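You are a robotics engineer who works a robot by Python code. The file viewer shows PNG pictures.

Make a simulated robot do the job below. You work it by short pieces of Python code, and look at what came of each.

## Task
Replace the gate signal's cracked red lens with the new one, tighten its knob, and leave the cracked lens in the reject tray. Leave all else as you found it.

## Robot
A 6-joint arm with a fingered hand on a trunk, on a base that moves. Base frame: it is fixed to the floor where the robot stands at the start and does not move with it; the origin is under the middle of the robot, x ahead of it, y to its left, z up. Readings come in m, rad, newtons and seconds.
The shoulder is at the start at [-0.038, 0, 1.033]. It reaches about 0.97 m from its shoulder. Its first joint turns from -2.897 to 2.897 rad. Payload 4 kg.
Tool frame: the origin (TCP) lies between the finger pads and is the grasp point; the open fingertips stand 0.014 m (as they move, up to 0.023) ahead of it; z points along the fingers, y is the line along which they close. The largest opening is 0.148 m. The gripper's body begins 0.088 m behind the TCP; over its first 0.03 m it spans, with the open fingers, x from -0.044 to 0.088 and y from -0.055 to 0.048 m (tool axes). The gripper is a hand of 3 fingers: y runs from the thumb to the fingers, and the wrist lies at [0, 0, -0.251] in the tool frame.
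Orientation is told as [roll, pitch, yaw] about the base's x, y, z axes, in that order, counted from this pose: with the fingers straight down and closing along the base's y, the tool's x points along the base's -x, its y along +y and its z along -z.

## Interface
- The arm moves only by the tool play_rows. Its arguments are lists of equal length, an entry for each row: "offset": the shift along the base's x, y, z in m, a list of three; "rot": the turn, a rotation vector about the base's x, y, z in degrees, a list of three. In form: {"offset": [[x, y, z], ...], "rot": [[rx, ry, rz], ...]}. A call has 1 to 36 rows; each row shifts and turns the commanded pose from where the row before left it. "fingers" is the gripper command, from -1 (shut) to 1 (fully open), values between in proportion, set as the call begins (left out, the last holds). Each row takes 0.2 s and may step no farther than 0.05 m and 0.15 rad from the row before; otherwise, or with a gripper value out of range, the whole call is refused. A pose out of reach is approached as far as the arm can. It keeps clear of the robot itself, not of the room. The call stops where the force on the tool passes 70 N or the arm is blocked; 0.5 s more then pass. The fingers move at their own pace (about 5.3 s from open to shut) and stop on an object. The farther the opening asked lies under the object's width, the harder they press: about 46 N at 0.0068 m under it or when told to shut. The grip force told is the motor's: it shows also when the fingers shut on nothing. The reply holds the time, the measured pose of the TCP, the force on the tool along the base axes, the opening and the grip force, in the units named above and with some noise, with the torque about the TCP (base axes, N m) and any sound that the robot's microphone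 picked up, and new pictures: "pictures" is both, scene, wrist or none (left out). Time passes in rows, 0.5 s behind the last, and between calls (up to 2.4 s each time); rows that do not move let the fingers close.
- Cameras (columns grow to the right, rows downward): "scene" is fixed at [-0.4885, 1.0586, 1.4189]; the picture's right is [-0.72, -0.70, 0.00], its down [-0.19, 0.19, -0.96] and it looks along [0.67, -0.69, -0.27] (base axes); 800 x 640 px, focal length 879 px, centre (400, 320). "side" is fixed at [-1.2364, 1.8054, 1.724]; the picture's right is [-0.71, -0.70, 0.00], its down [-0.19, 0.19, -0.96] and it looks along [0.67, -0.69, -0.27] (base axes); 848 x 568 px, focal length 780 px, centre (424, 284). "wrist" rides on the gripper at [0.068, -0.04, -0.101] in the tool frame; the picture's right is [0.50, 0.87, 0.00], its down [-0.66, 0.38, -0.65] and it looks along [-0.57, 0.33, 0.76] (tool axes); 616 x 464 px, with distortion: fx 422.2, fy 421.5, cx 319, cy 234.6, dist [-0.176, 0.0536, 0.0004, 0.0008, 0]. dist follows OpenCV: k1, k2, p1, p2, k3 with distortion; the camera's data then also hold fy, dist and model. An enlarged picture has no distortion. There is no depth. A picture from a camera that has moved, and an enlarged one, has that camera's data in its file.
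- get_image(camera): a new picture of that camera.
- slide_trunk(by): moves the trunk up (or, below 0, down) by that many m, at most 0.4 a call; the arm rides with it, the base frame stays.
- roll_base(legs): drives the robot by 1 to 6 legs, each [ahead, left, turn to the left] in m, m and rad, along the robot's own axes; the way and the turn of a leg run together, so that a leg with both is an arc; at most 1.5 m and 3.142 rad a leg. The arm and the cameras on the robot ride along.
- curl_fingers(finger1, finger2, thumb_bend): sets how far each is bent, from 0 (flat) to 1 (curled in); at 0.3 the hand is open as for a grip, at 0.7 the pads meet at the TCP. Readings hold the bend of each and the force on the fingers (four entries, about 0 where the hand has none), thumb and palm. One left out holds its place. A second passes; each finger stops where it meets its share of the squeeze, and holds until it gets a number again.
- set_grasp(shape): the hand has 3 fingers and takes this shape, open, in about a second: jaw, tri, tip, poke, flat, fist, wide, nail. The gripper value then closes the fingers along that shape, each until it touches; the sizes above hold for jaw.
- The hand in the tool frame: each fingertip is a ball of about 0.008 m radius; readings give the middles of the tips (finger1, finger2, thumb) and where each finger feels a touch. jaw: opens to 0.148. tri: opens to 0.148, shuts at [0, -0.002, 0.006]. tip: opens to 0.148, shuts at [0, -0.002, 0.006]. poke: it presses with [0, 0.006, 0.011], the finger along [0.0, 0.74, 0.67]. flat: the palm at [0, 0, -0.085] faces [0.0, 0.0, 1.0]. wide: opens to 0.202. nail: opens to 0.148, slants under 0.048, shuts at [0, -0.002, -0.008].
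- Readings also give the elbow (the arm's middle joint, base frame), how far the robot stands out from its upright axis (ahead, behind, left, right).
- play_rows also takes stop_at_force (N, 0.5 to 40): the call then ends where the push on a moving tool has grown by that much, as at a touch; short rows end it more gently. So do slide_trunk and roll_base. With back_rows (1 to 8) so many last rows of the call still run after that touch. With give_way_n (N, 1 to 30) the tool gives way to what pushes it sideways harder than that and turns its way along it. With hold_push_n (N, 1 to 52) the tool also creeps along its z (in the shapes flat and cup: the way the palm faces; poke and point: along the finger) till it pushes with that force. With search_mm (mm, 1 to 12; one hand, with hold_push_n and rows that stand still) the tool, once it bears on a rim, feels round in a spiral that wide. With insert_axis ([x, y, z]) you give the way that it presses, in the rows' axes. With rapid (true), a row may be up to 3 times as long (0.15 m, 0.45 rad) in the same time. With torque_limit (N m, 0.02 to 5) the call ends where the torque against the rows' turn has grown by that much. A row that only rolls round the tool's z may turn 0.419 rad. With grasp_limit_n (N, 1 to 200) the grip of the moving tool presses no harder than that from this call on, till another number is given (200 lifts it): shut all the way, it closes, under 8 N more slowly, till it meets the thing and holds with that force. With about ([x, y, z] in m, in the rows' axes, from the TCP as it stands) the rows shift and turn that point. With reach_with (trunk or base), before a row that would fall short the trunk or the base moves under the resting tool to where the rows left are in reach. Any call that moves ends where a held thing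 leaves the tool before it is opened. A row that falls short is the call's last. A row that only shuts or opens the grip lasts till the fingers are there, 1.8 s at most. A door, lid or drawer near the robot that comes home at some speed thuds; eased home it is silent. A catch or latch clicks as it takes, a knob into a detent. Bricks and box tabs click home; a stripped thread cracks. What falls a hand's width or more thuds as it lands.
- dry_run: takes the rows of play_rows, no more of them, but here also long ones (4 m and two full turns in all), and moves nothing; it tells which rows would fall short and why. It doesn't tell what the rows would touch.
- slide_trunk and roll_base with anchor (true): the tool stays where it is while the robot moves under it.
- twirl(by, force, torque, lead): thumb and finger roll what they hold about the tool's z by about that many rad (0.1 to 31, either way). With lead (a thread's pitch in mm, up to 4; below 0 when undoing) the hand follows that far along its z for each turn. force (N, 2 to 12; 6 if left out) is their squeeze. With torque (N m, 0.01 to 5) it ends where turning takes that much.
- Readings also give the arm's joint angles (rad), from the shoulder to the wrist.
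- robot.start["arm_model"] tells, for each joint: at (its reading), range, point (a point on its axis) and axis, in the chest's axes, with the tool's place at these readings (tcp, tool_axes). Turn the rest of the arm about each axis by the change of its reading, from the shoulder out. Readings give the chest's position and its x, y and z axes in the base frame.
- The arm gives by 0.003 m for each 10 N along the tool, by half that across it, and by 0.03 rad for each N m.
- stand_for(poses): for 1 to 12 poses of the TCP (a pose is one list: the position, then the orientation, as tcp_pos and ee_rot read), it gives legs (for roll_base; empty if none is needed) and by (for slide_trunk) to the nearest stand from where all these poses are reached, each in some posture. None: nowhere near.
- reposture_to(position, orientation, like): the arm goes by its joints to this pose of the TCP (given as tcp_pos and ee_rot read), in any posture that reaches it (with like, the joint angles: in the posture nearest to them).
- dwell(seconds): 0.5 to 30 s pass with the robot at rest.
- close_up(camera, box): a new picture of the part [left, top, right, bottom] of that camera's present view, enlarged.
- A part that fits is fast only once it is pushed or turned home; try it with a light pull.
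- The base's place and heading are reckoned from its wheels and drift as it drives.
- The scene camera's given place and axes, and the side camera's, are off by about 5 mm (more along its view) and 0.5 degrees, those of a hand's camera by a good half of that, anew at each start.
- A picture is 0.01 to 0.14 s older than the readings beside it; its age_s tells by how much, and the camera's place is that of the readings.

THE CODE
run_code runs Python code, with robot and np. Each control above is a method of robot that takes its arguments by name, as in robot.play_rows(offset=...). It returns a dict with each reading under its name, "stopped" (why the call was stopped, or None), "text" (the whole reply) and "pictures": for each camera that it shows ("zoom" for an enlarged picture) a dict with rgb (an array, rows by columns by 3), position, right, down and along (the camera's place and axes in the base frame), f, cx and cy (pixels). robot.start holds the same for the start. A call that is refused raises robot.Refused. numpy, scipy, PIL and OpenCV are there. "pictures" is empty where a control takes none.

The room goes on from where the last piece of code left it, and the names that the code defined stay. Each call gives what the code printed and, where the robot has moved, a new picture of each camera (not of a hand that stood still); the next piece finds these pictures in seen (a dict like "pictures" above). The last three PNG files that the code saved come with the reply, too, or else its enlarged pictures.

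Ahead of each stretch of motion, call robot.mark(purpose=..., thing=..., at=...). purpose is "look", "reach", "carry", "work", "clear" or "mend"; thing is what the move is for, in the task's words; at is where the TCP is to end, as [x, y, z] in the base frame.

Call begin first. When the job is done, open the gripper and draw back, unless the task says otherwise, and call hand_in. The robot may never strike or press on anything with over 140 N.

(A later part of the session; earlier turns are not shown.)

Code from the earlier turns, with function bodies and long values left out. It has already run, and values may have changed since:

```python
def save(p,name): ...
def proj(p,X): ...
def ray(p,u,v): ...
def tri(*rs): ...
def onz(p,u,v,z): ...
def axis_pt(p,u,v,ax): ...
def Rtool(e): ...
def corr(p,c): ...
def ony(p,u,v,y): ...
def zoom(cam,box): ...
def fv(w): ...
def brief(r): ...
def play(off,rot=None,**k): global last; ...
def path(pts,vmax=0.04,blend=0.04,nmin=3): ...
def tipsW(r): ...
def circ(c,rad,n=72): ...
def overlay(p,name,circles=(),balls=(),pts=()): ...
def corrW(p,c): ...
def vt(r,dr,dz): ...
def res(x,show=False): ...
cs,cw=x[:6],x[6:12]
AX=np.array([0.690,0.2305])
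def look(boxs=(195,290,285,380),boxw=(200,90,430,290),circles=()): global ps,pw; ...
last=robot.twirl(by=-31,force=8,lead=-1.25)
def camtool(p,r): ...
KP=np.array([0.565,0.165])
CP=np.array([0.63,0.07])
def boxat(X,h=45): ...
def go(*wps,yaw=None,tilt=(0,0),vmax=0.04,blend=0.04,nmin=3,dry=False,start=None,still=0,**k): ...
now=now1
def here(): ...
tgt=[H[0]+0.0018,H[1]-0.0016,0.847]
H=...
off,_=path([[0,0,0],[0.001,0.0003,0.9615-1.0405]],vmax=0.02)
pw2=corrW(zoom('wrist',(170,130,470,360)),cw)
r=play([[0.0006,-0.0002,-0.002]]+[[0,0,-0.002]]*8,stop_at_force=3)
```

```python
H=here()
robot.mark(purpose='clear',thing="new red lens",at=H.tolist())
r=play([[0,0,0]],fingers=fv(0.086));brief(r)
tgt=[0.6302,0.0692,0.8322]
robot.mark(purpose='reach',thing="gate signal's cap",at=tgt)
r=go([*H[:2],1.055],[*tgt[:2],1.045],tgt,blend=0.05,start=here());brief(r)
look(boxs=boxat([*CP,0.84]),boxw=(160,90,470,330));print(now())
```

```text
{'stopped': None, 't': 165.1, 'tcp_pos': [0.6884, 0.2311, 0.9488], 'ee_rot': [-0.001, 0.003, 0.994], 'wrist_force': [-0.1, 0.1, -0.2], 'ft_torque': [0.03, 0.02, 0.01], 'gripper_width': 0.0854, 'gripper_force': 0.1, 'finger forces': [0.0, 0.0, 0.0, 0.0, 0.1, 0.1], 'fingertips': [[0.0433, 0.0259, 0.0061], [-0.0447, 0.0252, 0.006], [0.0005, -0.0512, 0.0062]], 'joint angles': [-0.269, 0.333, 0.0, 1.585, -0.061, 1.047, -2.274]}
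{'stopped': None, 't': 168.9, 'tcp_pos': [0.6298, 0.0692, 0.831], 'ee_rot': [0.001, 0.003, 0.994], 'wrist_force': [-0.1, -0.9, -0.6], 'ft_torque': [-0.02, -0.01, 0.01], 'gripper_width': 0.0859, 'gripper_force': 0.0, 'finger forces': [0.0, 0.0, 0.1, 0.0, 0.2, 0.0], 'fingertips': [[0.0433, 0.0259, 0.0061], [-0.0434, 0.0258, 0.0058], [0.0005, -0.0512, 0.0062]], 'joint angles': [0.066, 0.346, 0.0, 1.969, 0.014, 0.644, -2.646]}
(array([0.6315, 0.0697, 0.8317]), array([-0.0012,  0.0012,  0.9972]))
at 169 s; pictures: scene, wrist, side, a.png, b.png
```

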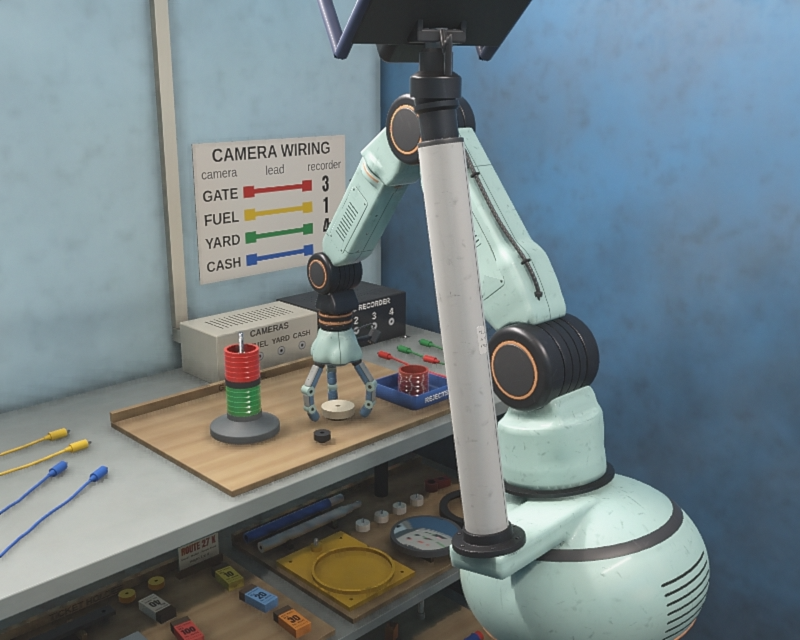

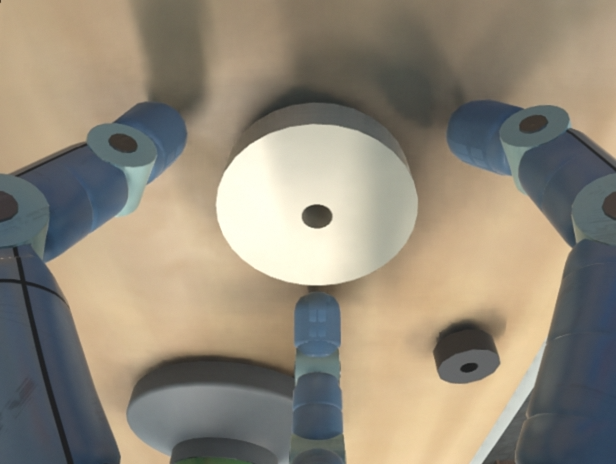

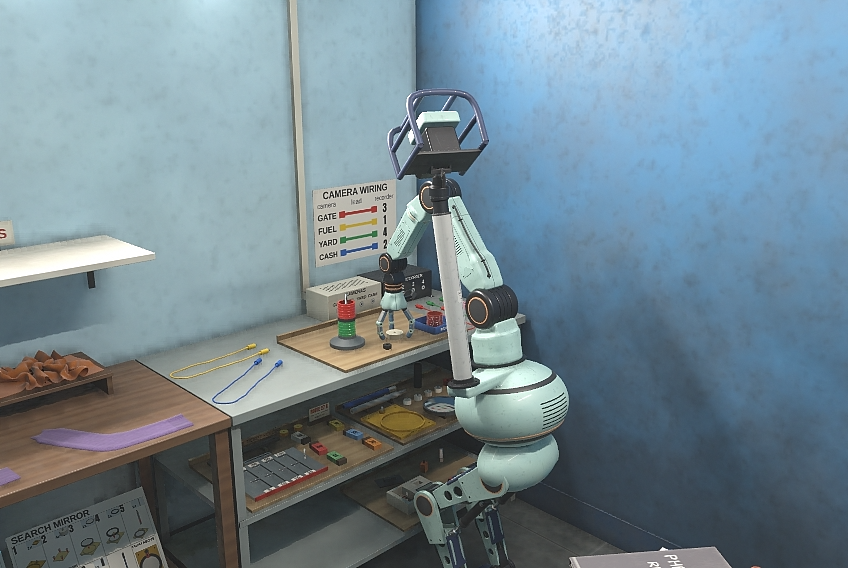

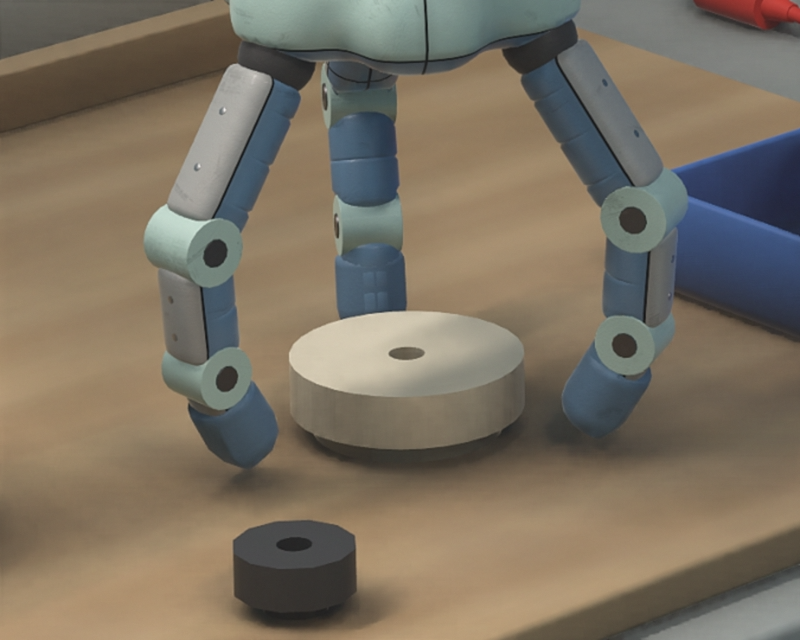

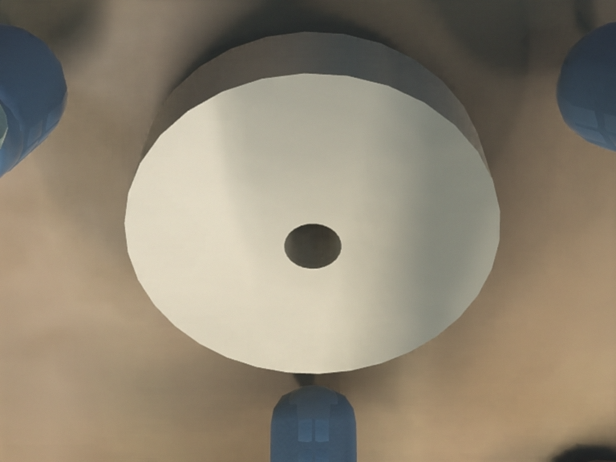

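```python
r=play([[0,0,0]],fingers=fv(0.045),grasp_limit_n=10);brief(r)
if min(r['finger forces'][i] for i in (0,1,4))>1.5:
    H=here();A=AX+[0.0008,0]
    robot.mark(purpose='carry',thing="gate signal's cap",at=[*A,0.978])
    r=go([*H[:2],1.055],[*A,1.06],[*A,1.021],blend=0.05,start=H,still=2);brief(r)
look(boxs=(208,300,272,364),boxw=(200,0,440,240));print(now())
```

```text
{'stopped': None, 't': 169.9, 'tcp_pos': [0.6301, 0.0693, 0.8312], 'ee_rot': [-0.001, 0.003, 0.994], 'wrist_force': [0.3, 0.3, -0.4], 'ft_torque': [0.02, -0.01, -0.01], 'gripper_width': 0.0568, 'gripper_force': 9.8, 'finger forces': [7.1, 6.7, 0.0, 0.1, 6.5, 0.0], 'fingertips': [[0.0307, 0.0182, 0.005], [-0.0299, 0.0167, 0.005], [0.0007, -0.0351, 0.005]], 'joint angles': [0.066, 0.346, 0.0, 1.969, 0.014, 0.644, -2.646]}
{'stopped': None, 't': 173.6, 'tcp_pos': [0.6901, 0.2292, 1.0207], 'ee_rot': [-0.001, 0.003, 0.994], 'wrist_force': [0.3, -0.9, -0.4], 'ft_torque': [0.02, 0.01, 0.02], 'gripper_width': 0.0563, 'gripper_force': 10.5, 'finger forces': [8.4, 7.7, 0.0, 0.0, 7.7, 0.0], 'fingertips': [[0.0313, 0.0172, 0.0054], [-0.0297, 0.017, 0.0054], [0.0007, -0.0351, 0.005]], 'joint angles': [-0.274, 0.272, 0.0, 1.466, -0.056, 1.227, -2.281]}
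(array([0.6917, 0.2284, 1.0206]), array([-0.0005,  0.0004,  0.9961]))
at 174 s; pictures: scene, wrist, side, a.png, b.png
```

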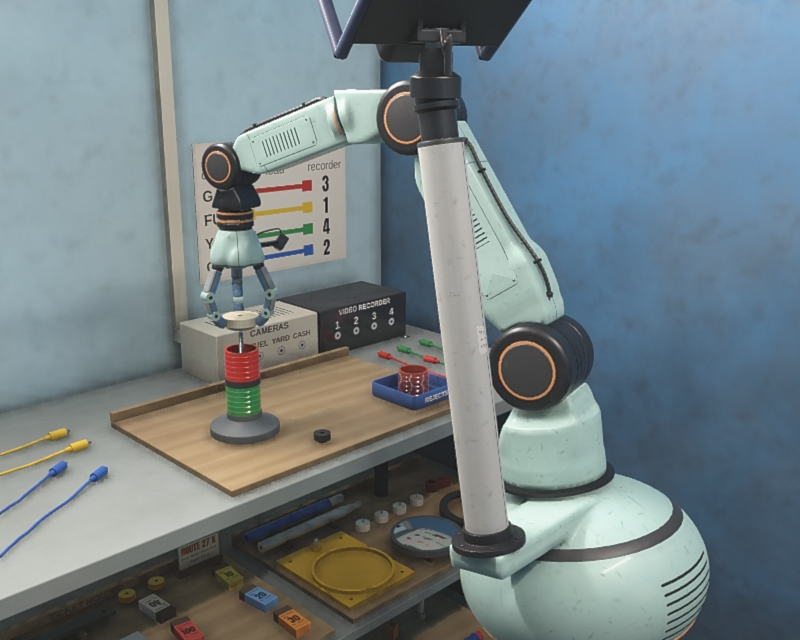

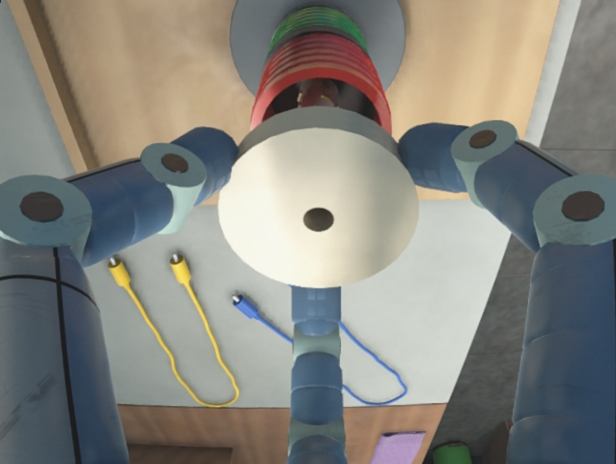

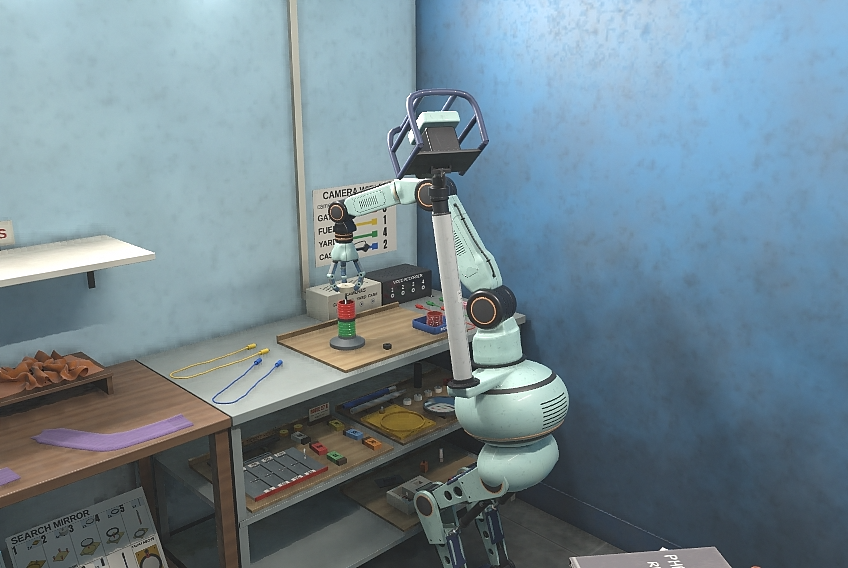

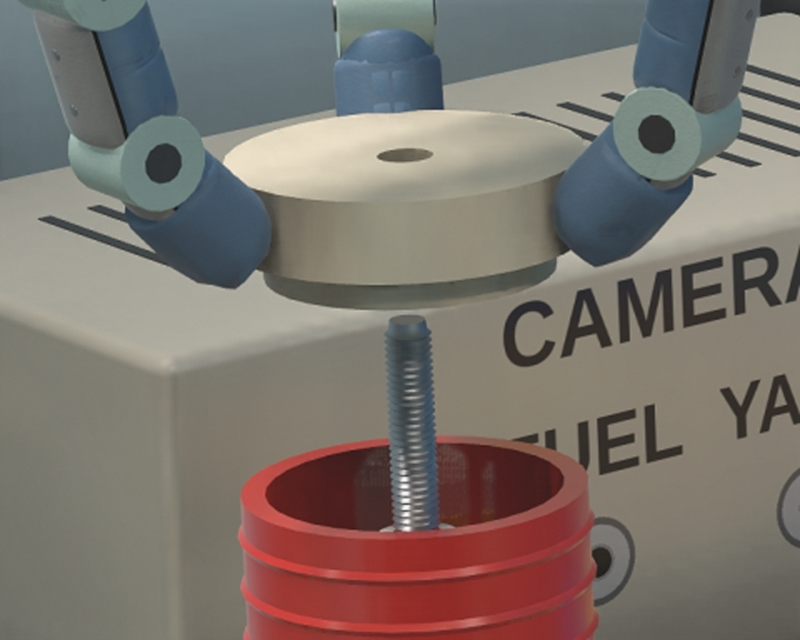

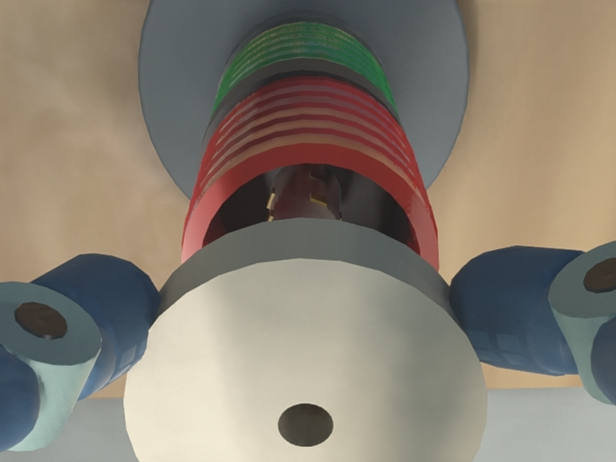

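```python
print(tri(ray(ps,405,155),ray(pw,306,425)))
r=play([[-0.0003,0.0013,-0.001]]+[[0,0,-0.002]]*6+[[0,0,-0.004]]*5+[[0,0,-0.002]]*8,stop_at_force=3);brief(r)
look(boxs=(208,315,272,379),boxw=(160,90,470,330),circles=[([*AX,0.979],0.03)]);print(now())
```

```text
(array([0.6902, 0.2285, 1.0221]), [0.0004372589159334186, 0.0004372589159334591])
{'stopped': "stopped in row 8: the force on the tool changed by as much as was asked; the commanded pose now lies on the row's line, as far along as the tool got", 't': 175.7, 'tcp_pos': [0.6912, 0.2313, 1.0114], 'ee_rot': [-0.001, 0.003, 0.994], 'wrist_force': [0.3, -0.4, 0.4], 'ft_torque': [-0.01, -0.01, 0.04], 'gripper_width': 0.0563, 'gripper_force': 9.4, 'finger forces': [8.4, 7.5, 0.0, 0.1, 8.3, 0.0], 'fingertips': [[0.0313, 0.0172, 0.0054], [-0.0297, 0.017, 0.0054], [0.0007, -0.0351, 0.005]], 'joint angles': [-0.278, 0.279, 0.0, 1.484, -0.058, 1.203, -2.276]}
(array([0.691 , 0.2318, 1.0116]), array([-0.0028, -0.0004,  0.9983]))
at 176 s; pictures: scene, wrist, side, a.png, b.png
```

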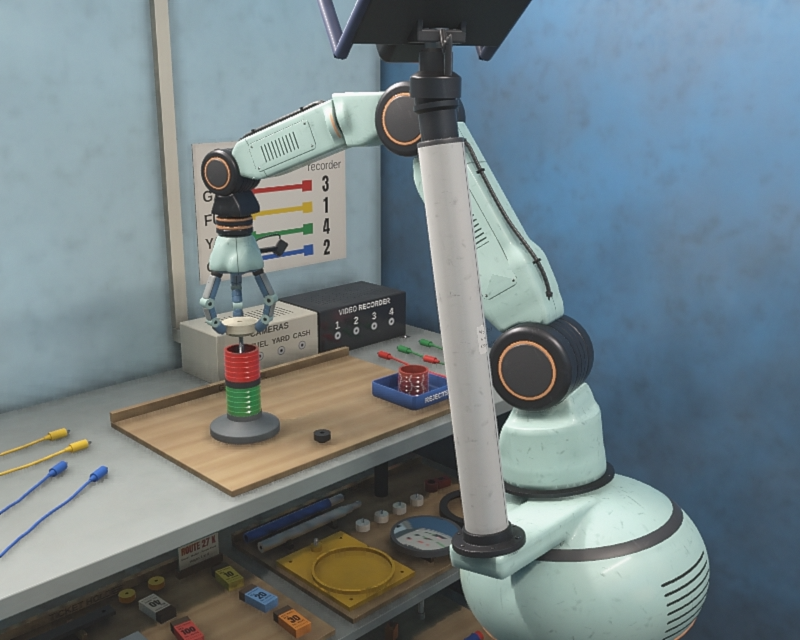

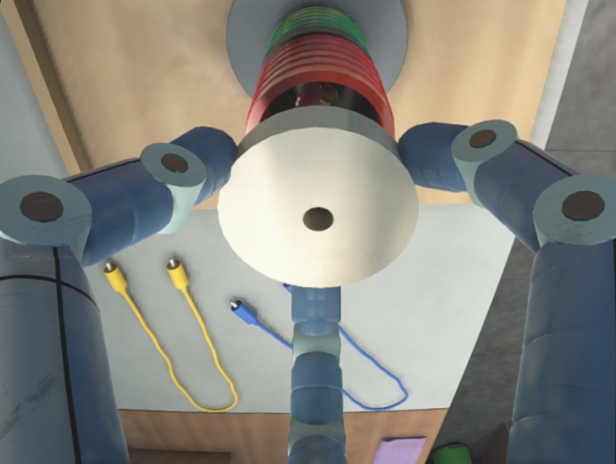

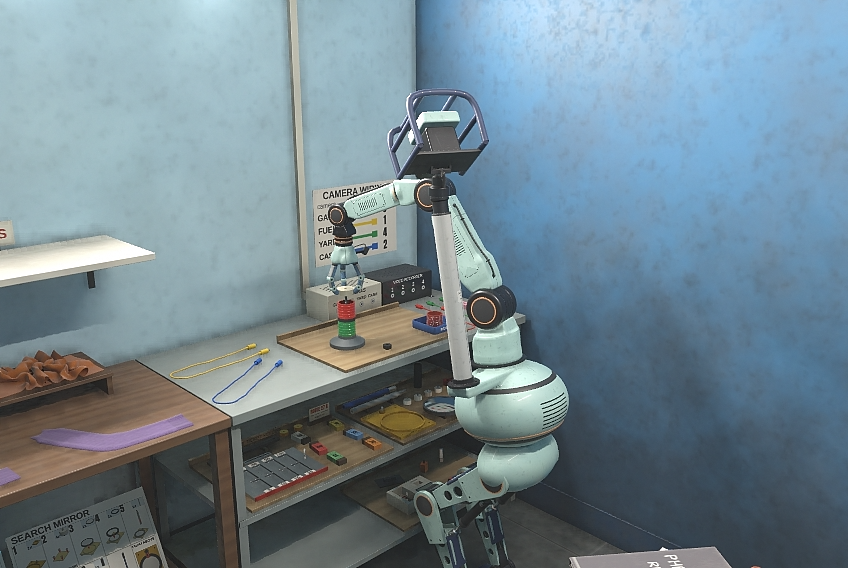

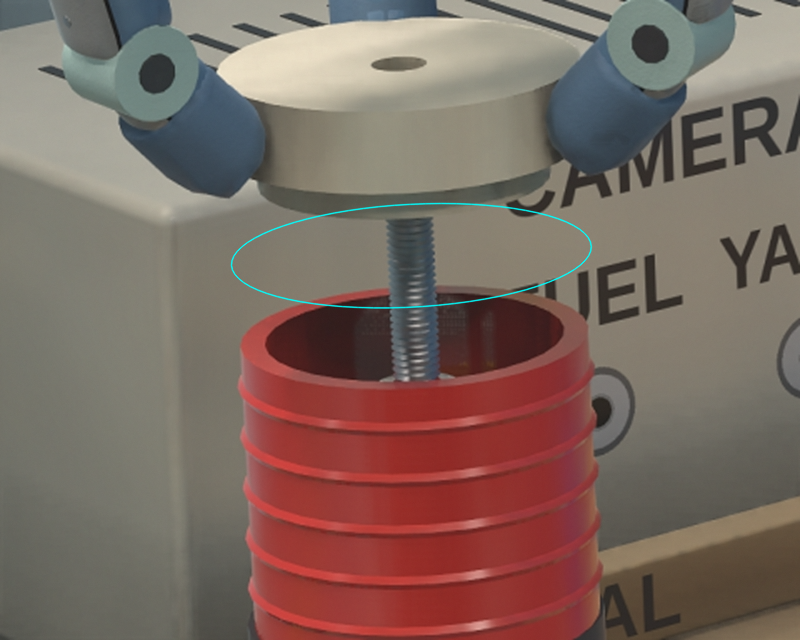

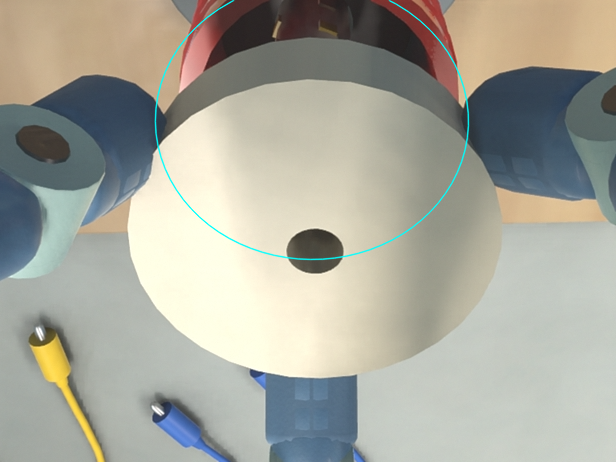

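```python
print(tri(ray(ps,399,64),ray(pw,315,251)))
r=play([[-0.0003,-0.0007,0],[0,0,-0.001]]+[[0,0,-0.002]]*3+[[0,0,-0.004]]*4+[[0,0,-0.002]]*8,stop_at_force=5);brief(r)
look(boxs=(208,315,272,379),boxw=(160,90,470,330),circles=[([*AX,0.979],0.03)]);print(now())
```

```text
(array([0.6894, 0.2314, 1.0128]), [5.7750679630478104e-05, 5.7750679630269476e-05])
{'stopped': "stopped in row 17: the force on the tool changed by as much as was asked; the commanded pose now lies on the row's line, as far along as the tool got", 't': 179.8, 'tcp_pos': [0.6891, 0.2314, 0.9765], 'ee_rot': [-0.001, 0.003, 0.994], 'wrist_force': [-0.2, -0.6, 2.4], 'ft_torque': [-0.01, -0.02, -0.01], 'gripper_width': 0.0563, 'gripper_force': 9.7, 'finger forces': [8.6, 8.3, 0.0, 0.0, 8.2, 0.0], 'fingertips': [[0.0313, 0.0172, 0.0054], [-0.0297, 0.017, 0.0054], [0.0007, -0.0351, 0.005]], 'joint angles': [-0.272, 0.305, 0.0, 1.545, -0.059, 1.115, -2.274]}
(array([0.6908, 0.2304, 0.9765]), array([-0.0029, -0.001 ,  0.9969]))
at 180 s; pictures: scene, wrist, side, a.png, b.png
```

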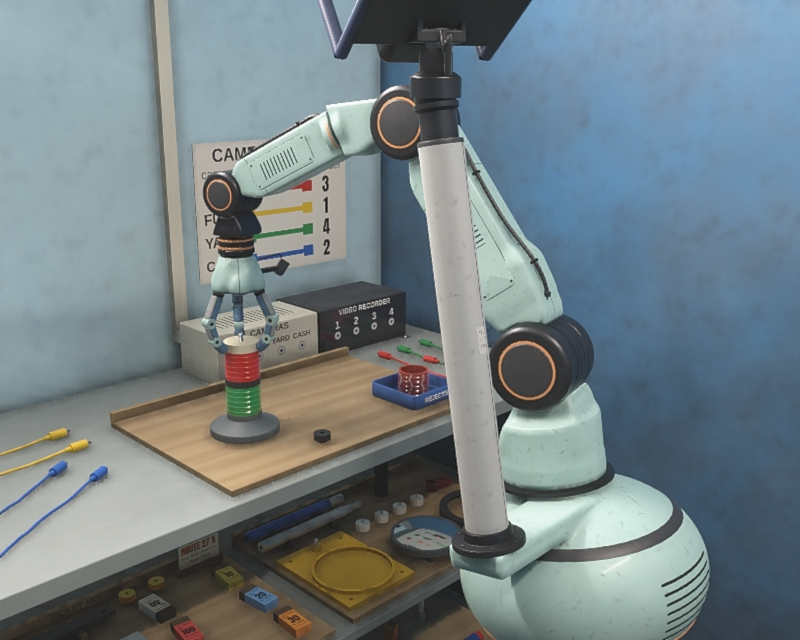

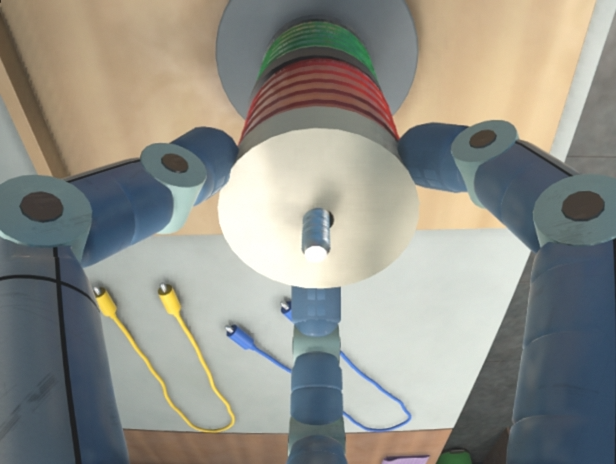

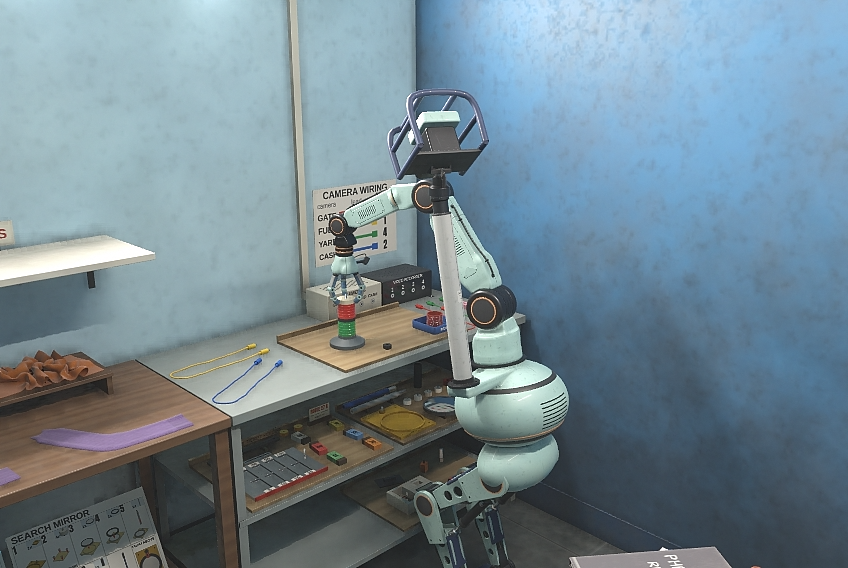

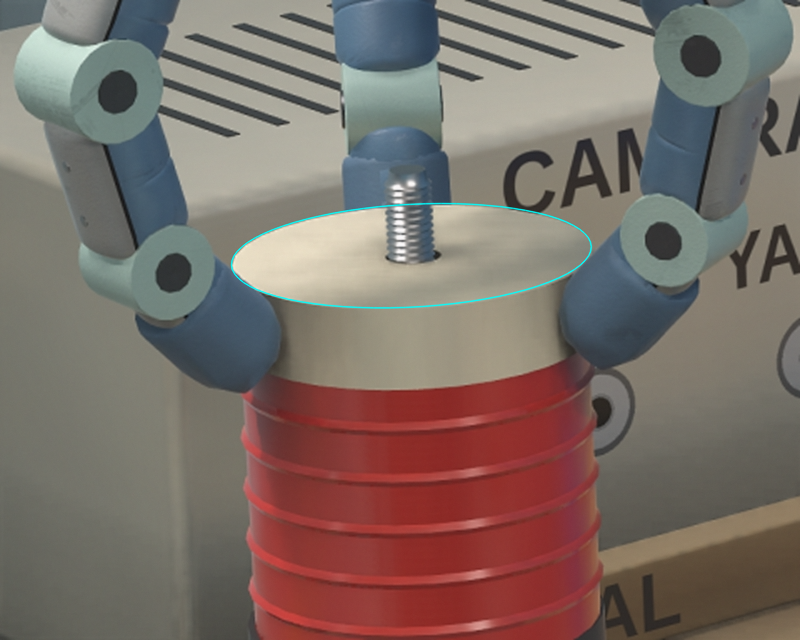

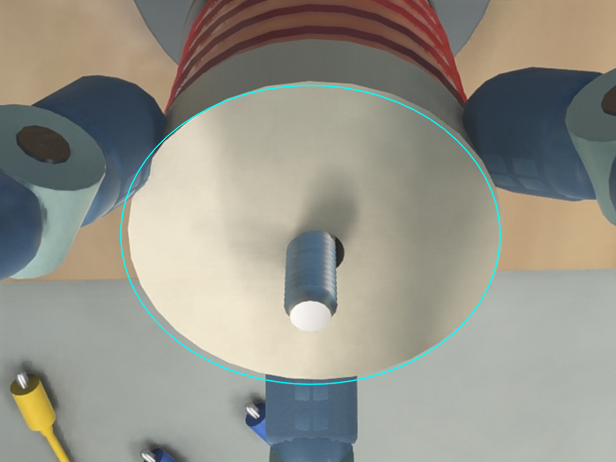

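```python
H=here()
robot.mark(purpose='clear',thing="gate signal's cap",at=H.tolist())
r=play([[0,0,0]],fingers=fv(0.078));brief(r)
tgt=[0.5638,0.1642,0.829]
robot.mark(purpose='reach',thing="gate signal's knob",at=tgt)
r=go([*H[:2],1.055],[*tgt[:2],1.045],[*tgt[:2],0.865],blend=0.04,start=here());brief(r)
r=play(path([[0,0,0],[0,0,-0.036]],vmax=0.015)[0],fingers=fv(0.056));brief(r)
look(boxs=boxat([*KP,0.84]));print(now())
```

```text
{'stopped': None, 't': 181.0, 'tcp_pos': [0.6891, 0.2314, 0.976], 'ee_rot': [-0.001, 0.003, 0.994], 'wrist_force': [0.1, -0.5, 0.9], 'ft_torque': [0.01, 0.0, -0.01], 'gripper_width': 0.0781, 'gripper_force': 0.1, 'finger forces': [0.0, 0.1, 0.0, 0.0, 0.0, 0.0], 'fingertips': [[0.0411, 0.0239, 0.0047], [-0.0408, 0.0238, 0.0063], [0.0005, -0.0476, 0.0055]], 'joint angles': [-0.272, 0.305, 0.0, 1.545, -0.059, 1.115, -2.276]}
{'stopped': None, 't': 184.1, 'tcp_pos': [0.5639, 0.1643, 0.8625], 'ee_rot': [0.001, 0.003, 0.994], 'wrist_force': [-0.1, 0.1, 1.4], 'ft_torque': [0.0, -0.04, 0.0], 'gripper_width': 0.0783, 'gripper_force': 0.1, 'finger forces': [0.0, 0.1, 0.0, 0.1, 0.0, 0.0], 'fingertips': [[0.0411, 0.0239, 0.0047], [-0.041, 0.0229, 0.0062], [0.0005, -0.0476, 0.0055]], 'joint angles': [-0.175, 0.166, 0.0, 2.162, -0.059, 0.634, -2.349]}
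{'stopped': None, 't': 185.4, 'tcp_pos': [0.5638, 0.1642, 0.8281], 'ee_rot': [0.001, 0.003, 0.994], 'wrist_force': [-0.7, 0.0, -0.4], 'ft_torque': [-0.01, -0.04, 0.02], 'gripper_width': 0.0524, 'gripper_force': 0.0, 'finger forces': [0.0, 0.1, 0.0, 0.1, 0.1, 0.1], 'fingertips': [[0.0255, 0.0148, 0.0052], [-0.0272, 0.0144, 0.0038], [0.0006, -0.0335, 0.0046]], 'joint angles': [-0.171, 0.244, 0.0, 2.182, -0.068, 0.534, -2.34]}
(array([0.5661, 0.1639, 0.8279]), array([-0.0017, -0.0001,  0.9969]))
at 185 s; pictures: scene, wrist, side, a.png, b.png
```

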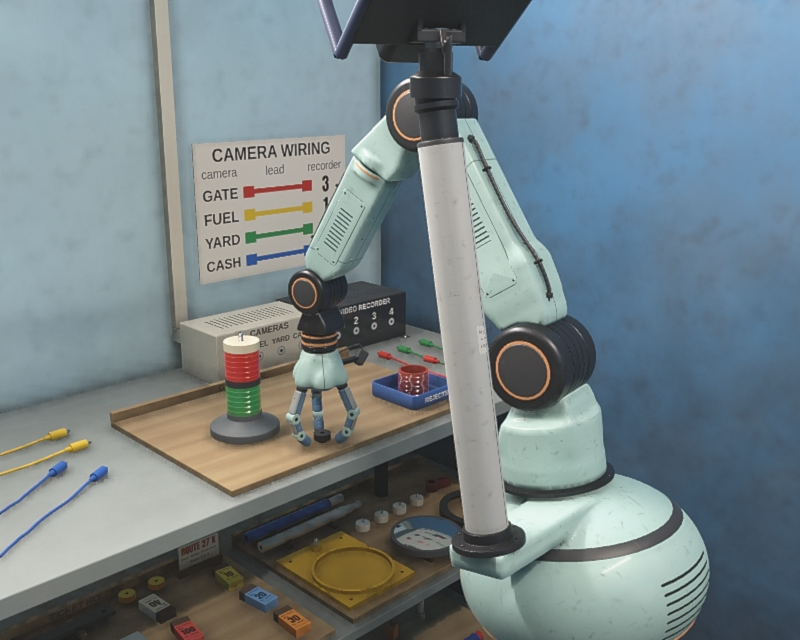

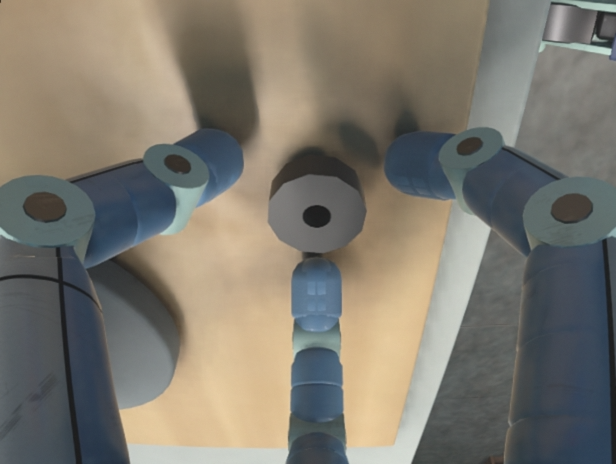

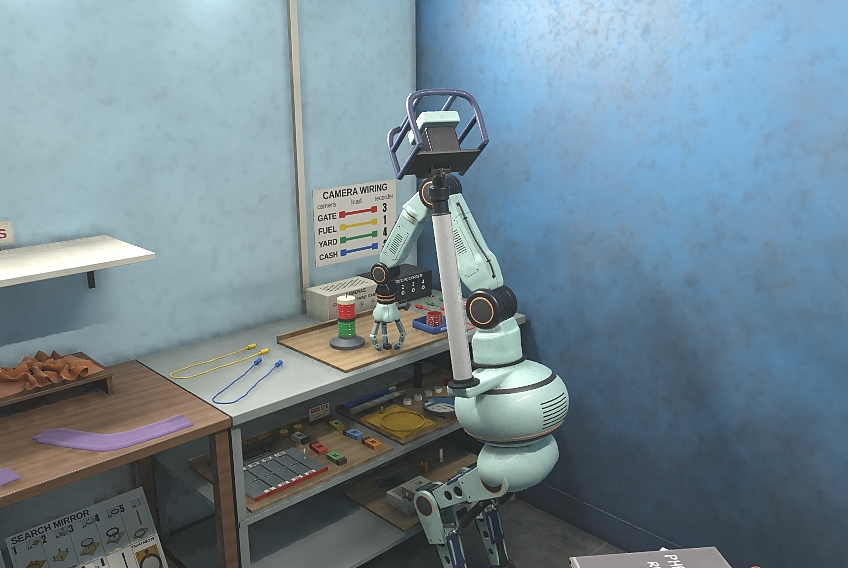

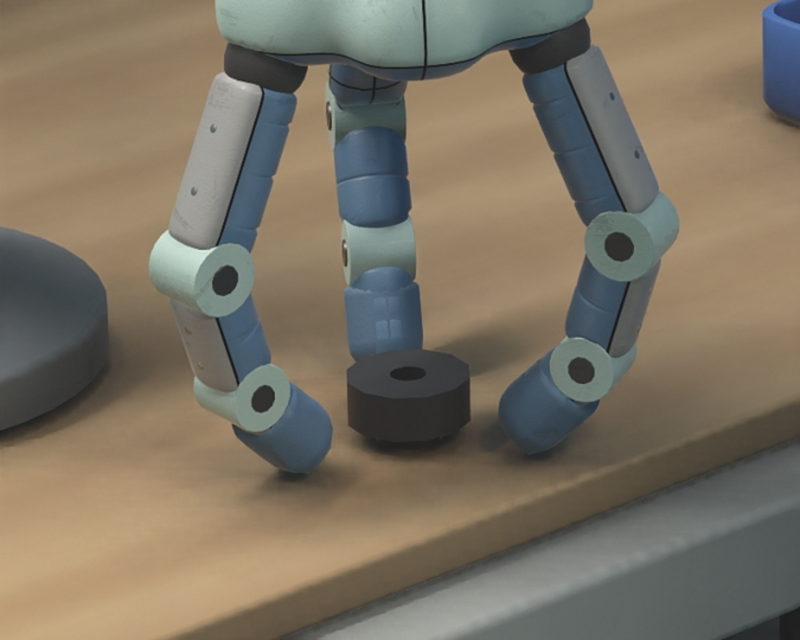

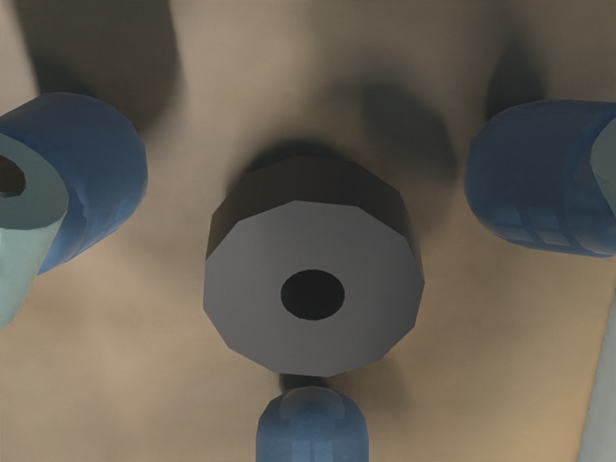

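```python
r=play([[0,0,0]],fingers=fv(0.015),grasp_limit_n=10);print(r['text'])
if min(r['finger forces'][i] for i in (0,1,4))>1.5:
    H=here();A=AX+[0.0,0]
    robot.mark(purpose='carry',thing="gate signal's knob",at=[*A,1.0])
    r=go([*H[:2],1.05],[*A,1.055],[*A,1.016],blend=0.05,start=H,still=2);brief(r)
look(boxs=(214,305,267,358),boxw=(200,50,440,270));print(now())
```

```text
t: 186.3
tcp_pos: [0.5634, 0.1639, 0.8284]
ee_rot: [-0.001, 0.003, 0.994]
wrist_force: [1.0, -0.3, 0.2]
mean force: [0.1, -0.07, 0.14]
ft_torque: [0.01, 0.03, 0.02]
gripper_width: 0.026
gripper_force: 10.1
shape: tip
bend: [0.64, 0.64, 0.63]
finger forces: [6.5, 6.5, 0.0, 0.0, 7.1, 0.0]
fingertips: [[0.0179, 0.0103, 0.0041], [-0.018, 0.01, 0.0047], [-0.0005, -0.02, 0.0061]]
touch: [[0.0128, 0.0057, 0.0052], [-0.0137, 0.0064, 0.0051], [0.0001, -0.014, 0.0062]]
joint angles: [-0.171, 0.244, 0.0, 2.183, -0.068, 0.534, -2.342]
elbow: [0.3617, 0.1241, 1.3557]
joints allow a turn about the tool's z of: [5.236, -0.698]
trunk travel left (down, up): [-0.183, 0.134]
robot x, y, heading: [0.2079, 0.1005, -0.003]
stands out: [0.413, 0.312, 0.36, 0.26]
chest position: [0.1409, 0.1015, 1.0374]
chest axes: [[0.9828, -0.0038, -0.1847], [0.0039, 1.0, 0.0], [0.1847, -0.0007, 0.9828]]
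{'stopped': None, 't': 189.8, 'tcp_pos': [0.6889, 0.2305, 1.0162], 'ee_rot': [-0.001, 0.003, 0.994], 'wrist_force': [-0.3, -0.5, -0.9], 'ft_torque': [-0.02, -0.02, -0.01], 'gripper_width': 0.0262, 'gripper_force': 10.4, 'finger forces': [7.9, 7.2, 0.0, 0.0, 9.8, 0.1], 'fingertips': [[0.017, 0.0091, 0.0048], [-0.0179, 0.0103, 0.0054], [-0.0005, -0.02, 0.0061]], 'joint angles': [-0.276, 0.272, 0.0, 1.482, -0.058, 1.213, -2.278]}
(array([0.6907, 0.2305, 1.0156]), array([-0.001 , -0.0007,  0.9963]))
at 190 s; pictures: scene, wrist, side, a.png, b.png
```

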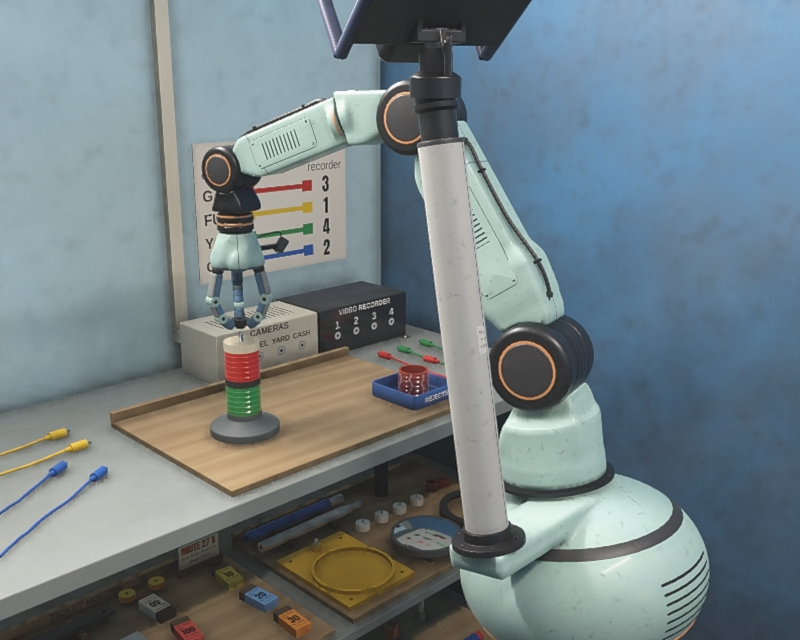

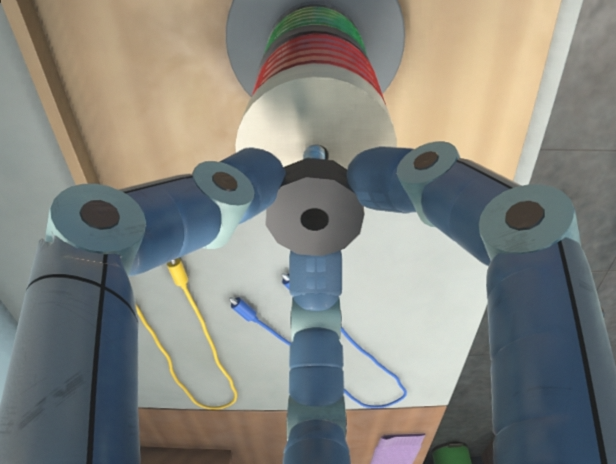

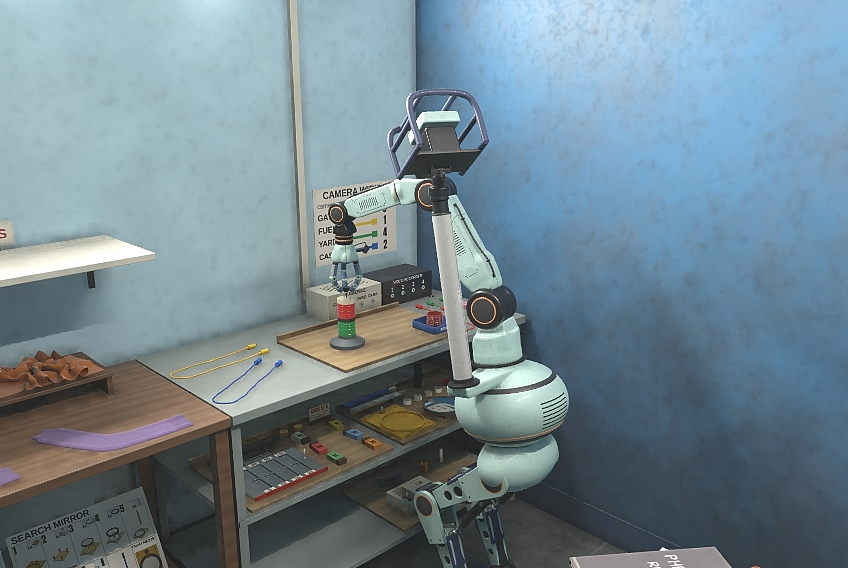

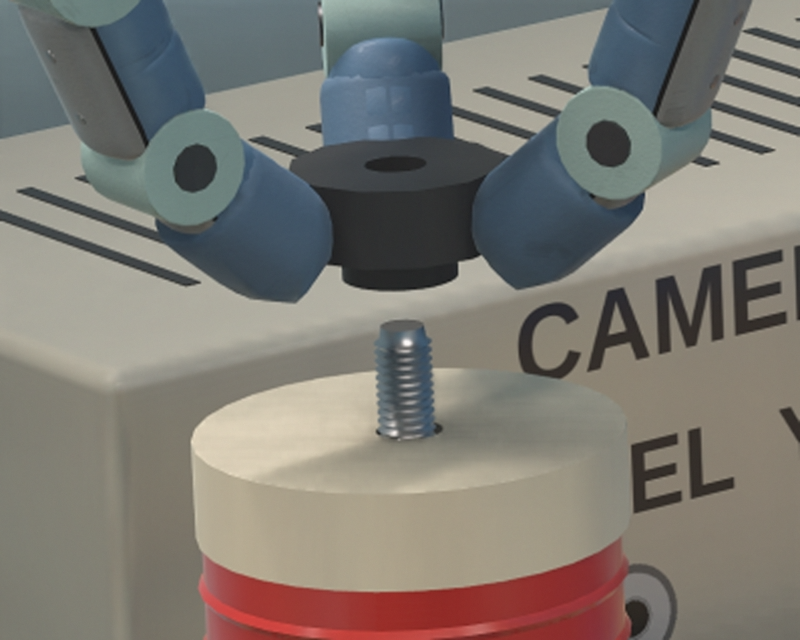

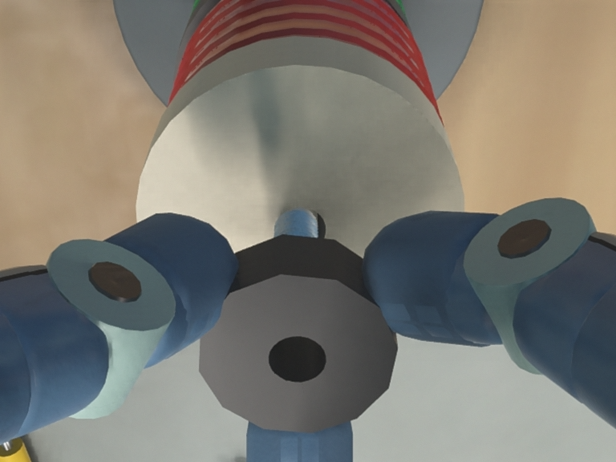

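```python
r=play([[0,0,-0.002]]*10,stop_at_force=4);brief(r)
look(boxs=(214,305,267,358),boxw=(200,50,440,270),circles=[([*AX,0.995],0.015)]);print(now())
```

```text
{'stopped': "stopped in row 10: the force on the tool changed by as much as was asked; the commanded pose now lies on the row's line, as far along as the tool got", 't': 192.6, 'tcp_pos': [0.6895, 0.23, 0.9977], 'ee_rot': [-0.001, 0.003, 0.994], 'wrist_force': [-0.7, 0.5, 1.2], 'ft_torque': [-0.03, 0.0, -0.01], 'gripper_width': 0.0262, 'gripper_force': 10.2, 'finger forces': [8.3, 7.2, 0.0, 0.0, 10.0, 0.0], 'fingertips': [[0.017, 0.0091, 0.0048], [-0.0179, 0.0103, 0.0054], [-0.0005, -0.02, 0.0061]], 'joint angles': [-0.274, 0.286, 0.0, 1.511, -0.058, 1.168, -2.278]}
(array([0.69  , 0.2292, 0.9992]), array([-0.0006,  0.0002,  0.9977]))
at 193 s; pictures: scene, wrist, side, a.png, b.png
```

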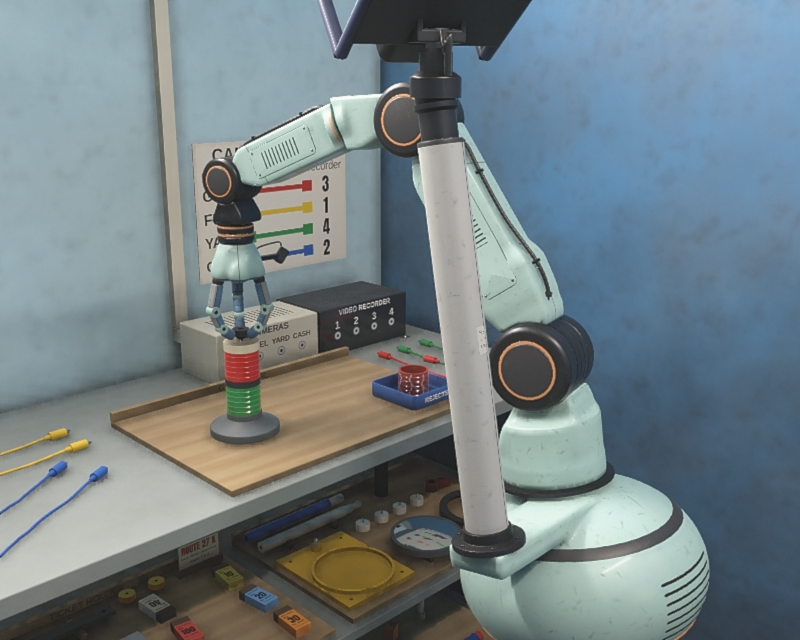

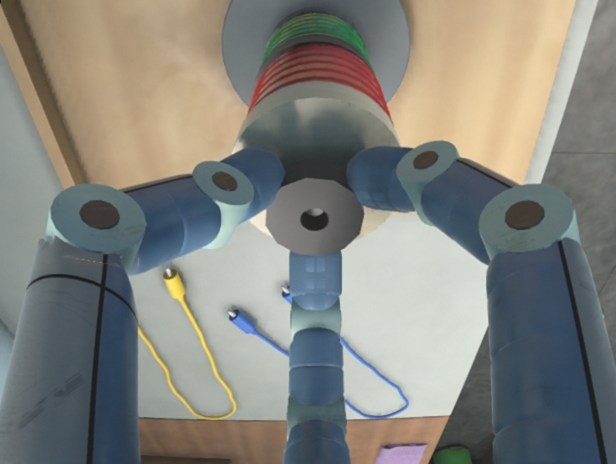

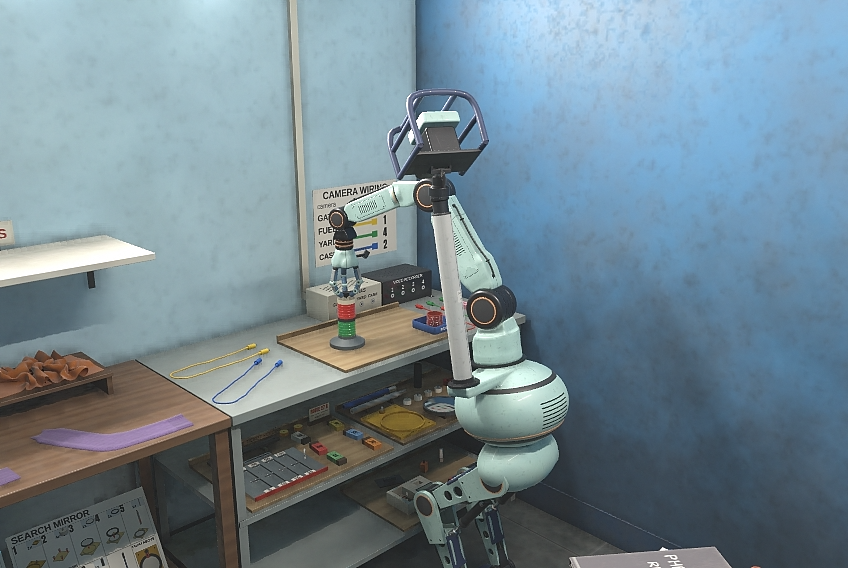

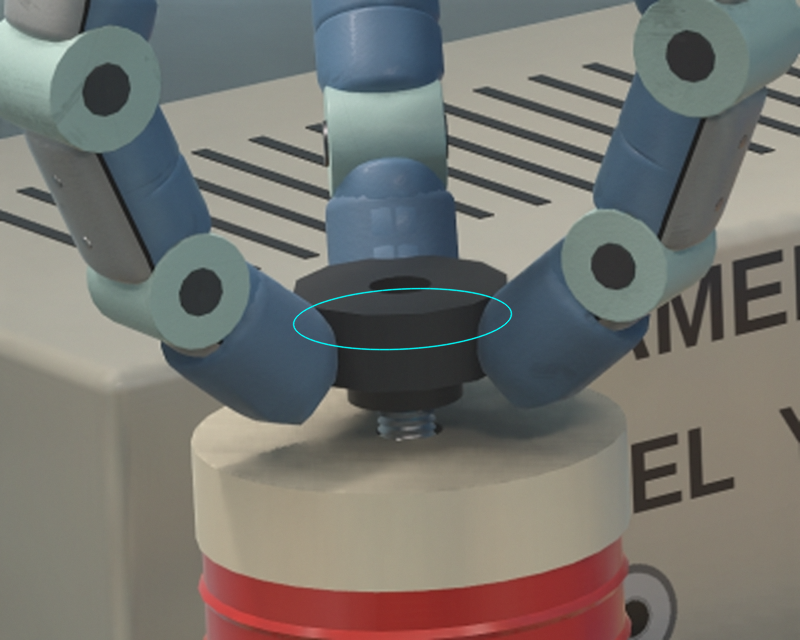

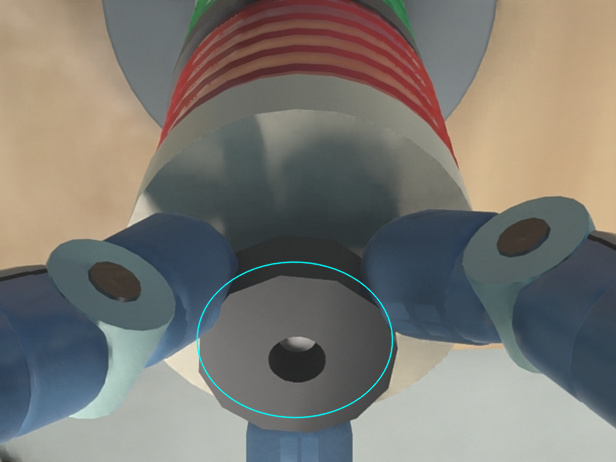

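```python
robot.mark(purpose='work',thing="gate signal's knob",at=[*AX,0.996])
last=robot.twirl(by=12.2,force=8,lead=1.25,torque=0.15);print(last['text'])
look(boxs=(214,305,267,358),boxw=(200,50,440,270),circles=[([*AX,0.995],0.015)]);print(now())
```

```text
t: 226.7
tcp_pos: [0.6898, 0.2292, 0.9948]
ee_rot: [-0.003, -0.014, -1.792]
wrist_force: [-0.4, -0.1, 0.5]
mean force: [-0.28, 0.09, -1.15]
ft_torque: [-0.03, 0.01, -0.01]
gripper_width: 0.0371
gripper_force: 0.0
shape: tip
bend: [0.6, 0.6, 0.6]
finger forces: [0.1, 0.0, 0.0, 0.1, 0.0, 0.0]
fingertips: [[0.0229, 0.0128, 0.0051], [-0.0228, 0.0122, 0.0057], [0.0004, -0.027, 0.0067]]
joint angles: [-0.274, 0.293, 0.0, 1.508, -0.065, 1.171, 0.511]
elbow: [0.3718, 0.1402, 1.3492]
trunk travel left (down, up): [-0.183, 0.134]
robot x, y, heading: [0.2079, 0.1005, -0.003]
stands out: [0.532, 0.312, 0.36, 0.26]
chest position: [0.1409, 0.1015, 1.0374]
chest axes: [[0.9828, -0.0038, -0.1847], [0.0039, 1.0, 0.0], [0.1847, -0.0007, 0.9828]]
fingers rolled: 12.2
strokes: 5
(array([0.69  , 0.2298, 0.995 ]), array([-0.0056, -0.0144, -1.7872]))
at 227 s; pictures: scene, wrist, side, a.png, b.png
```

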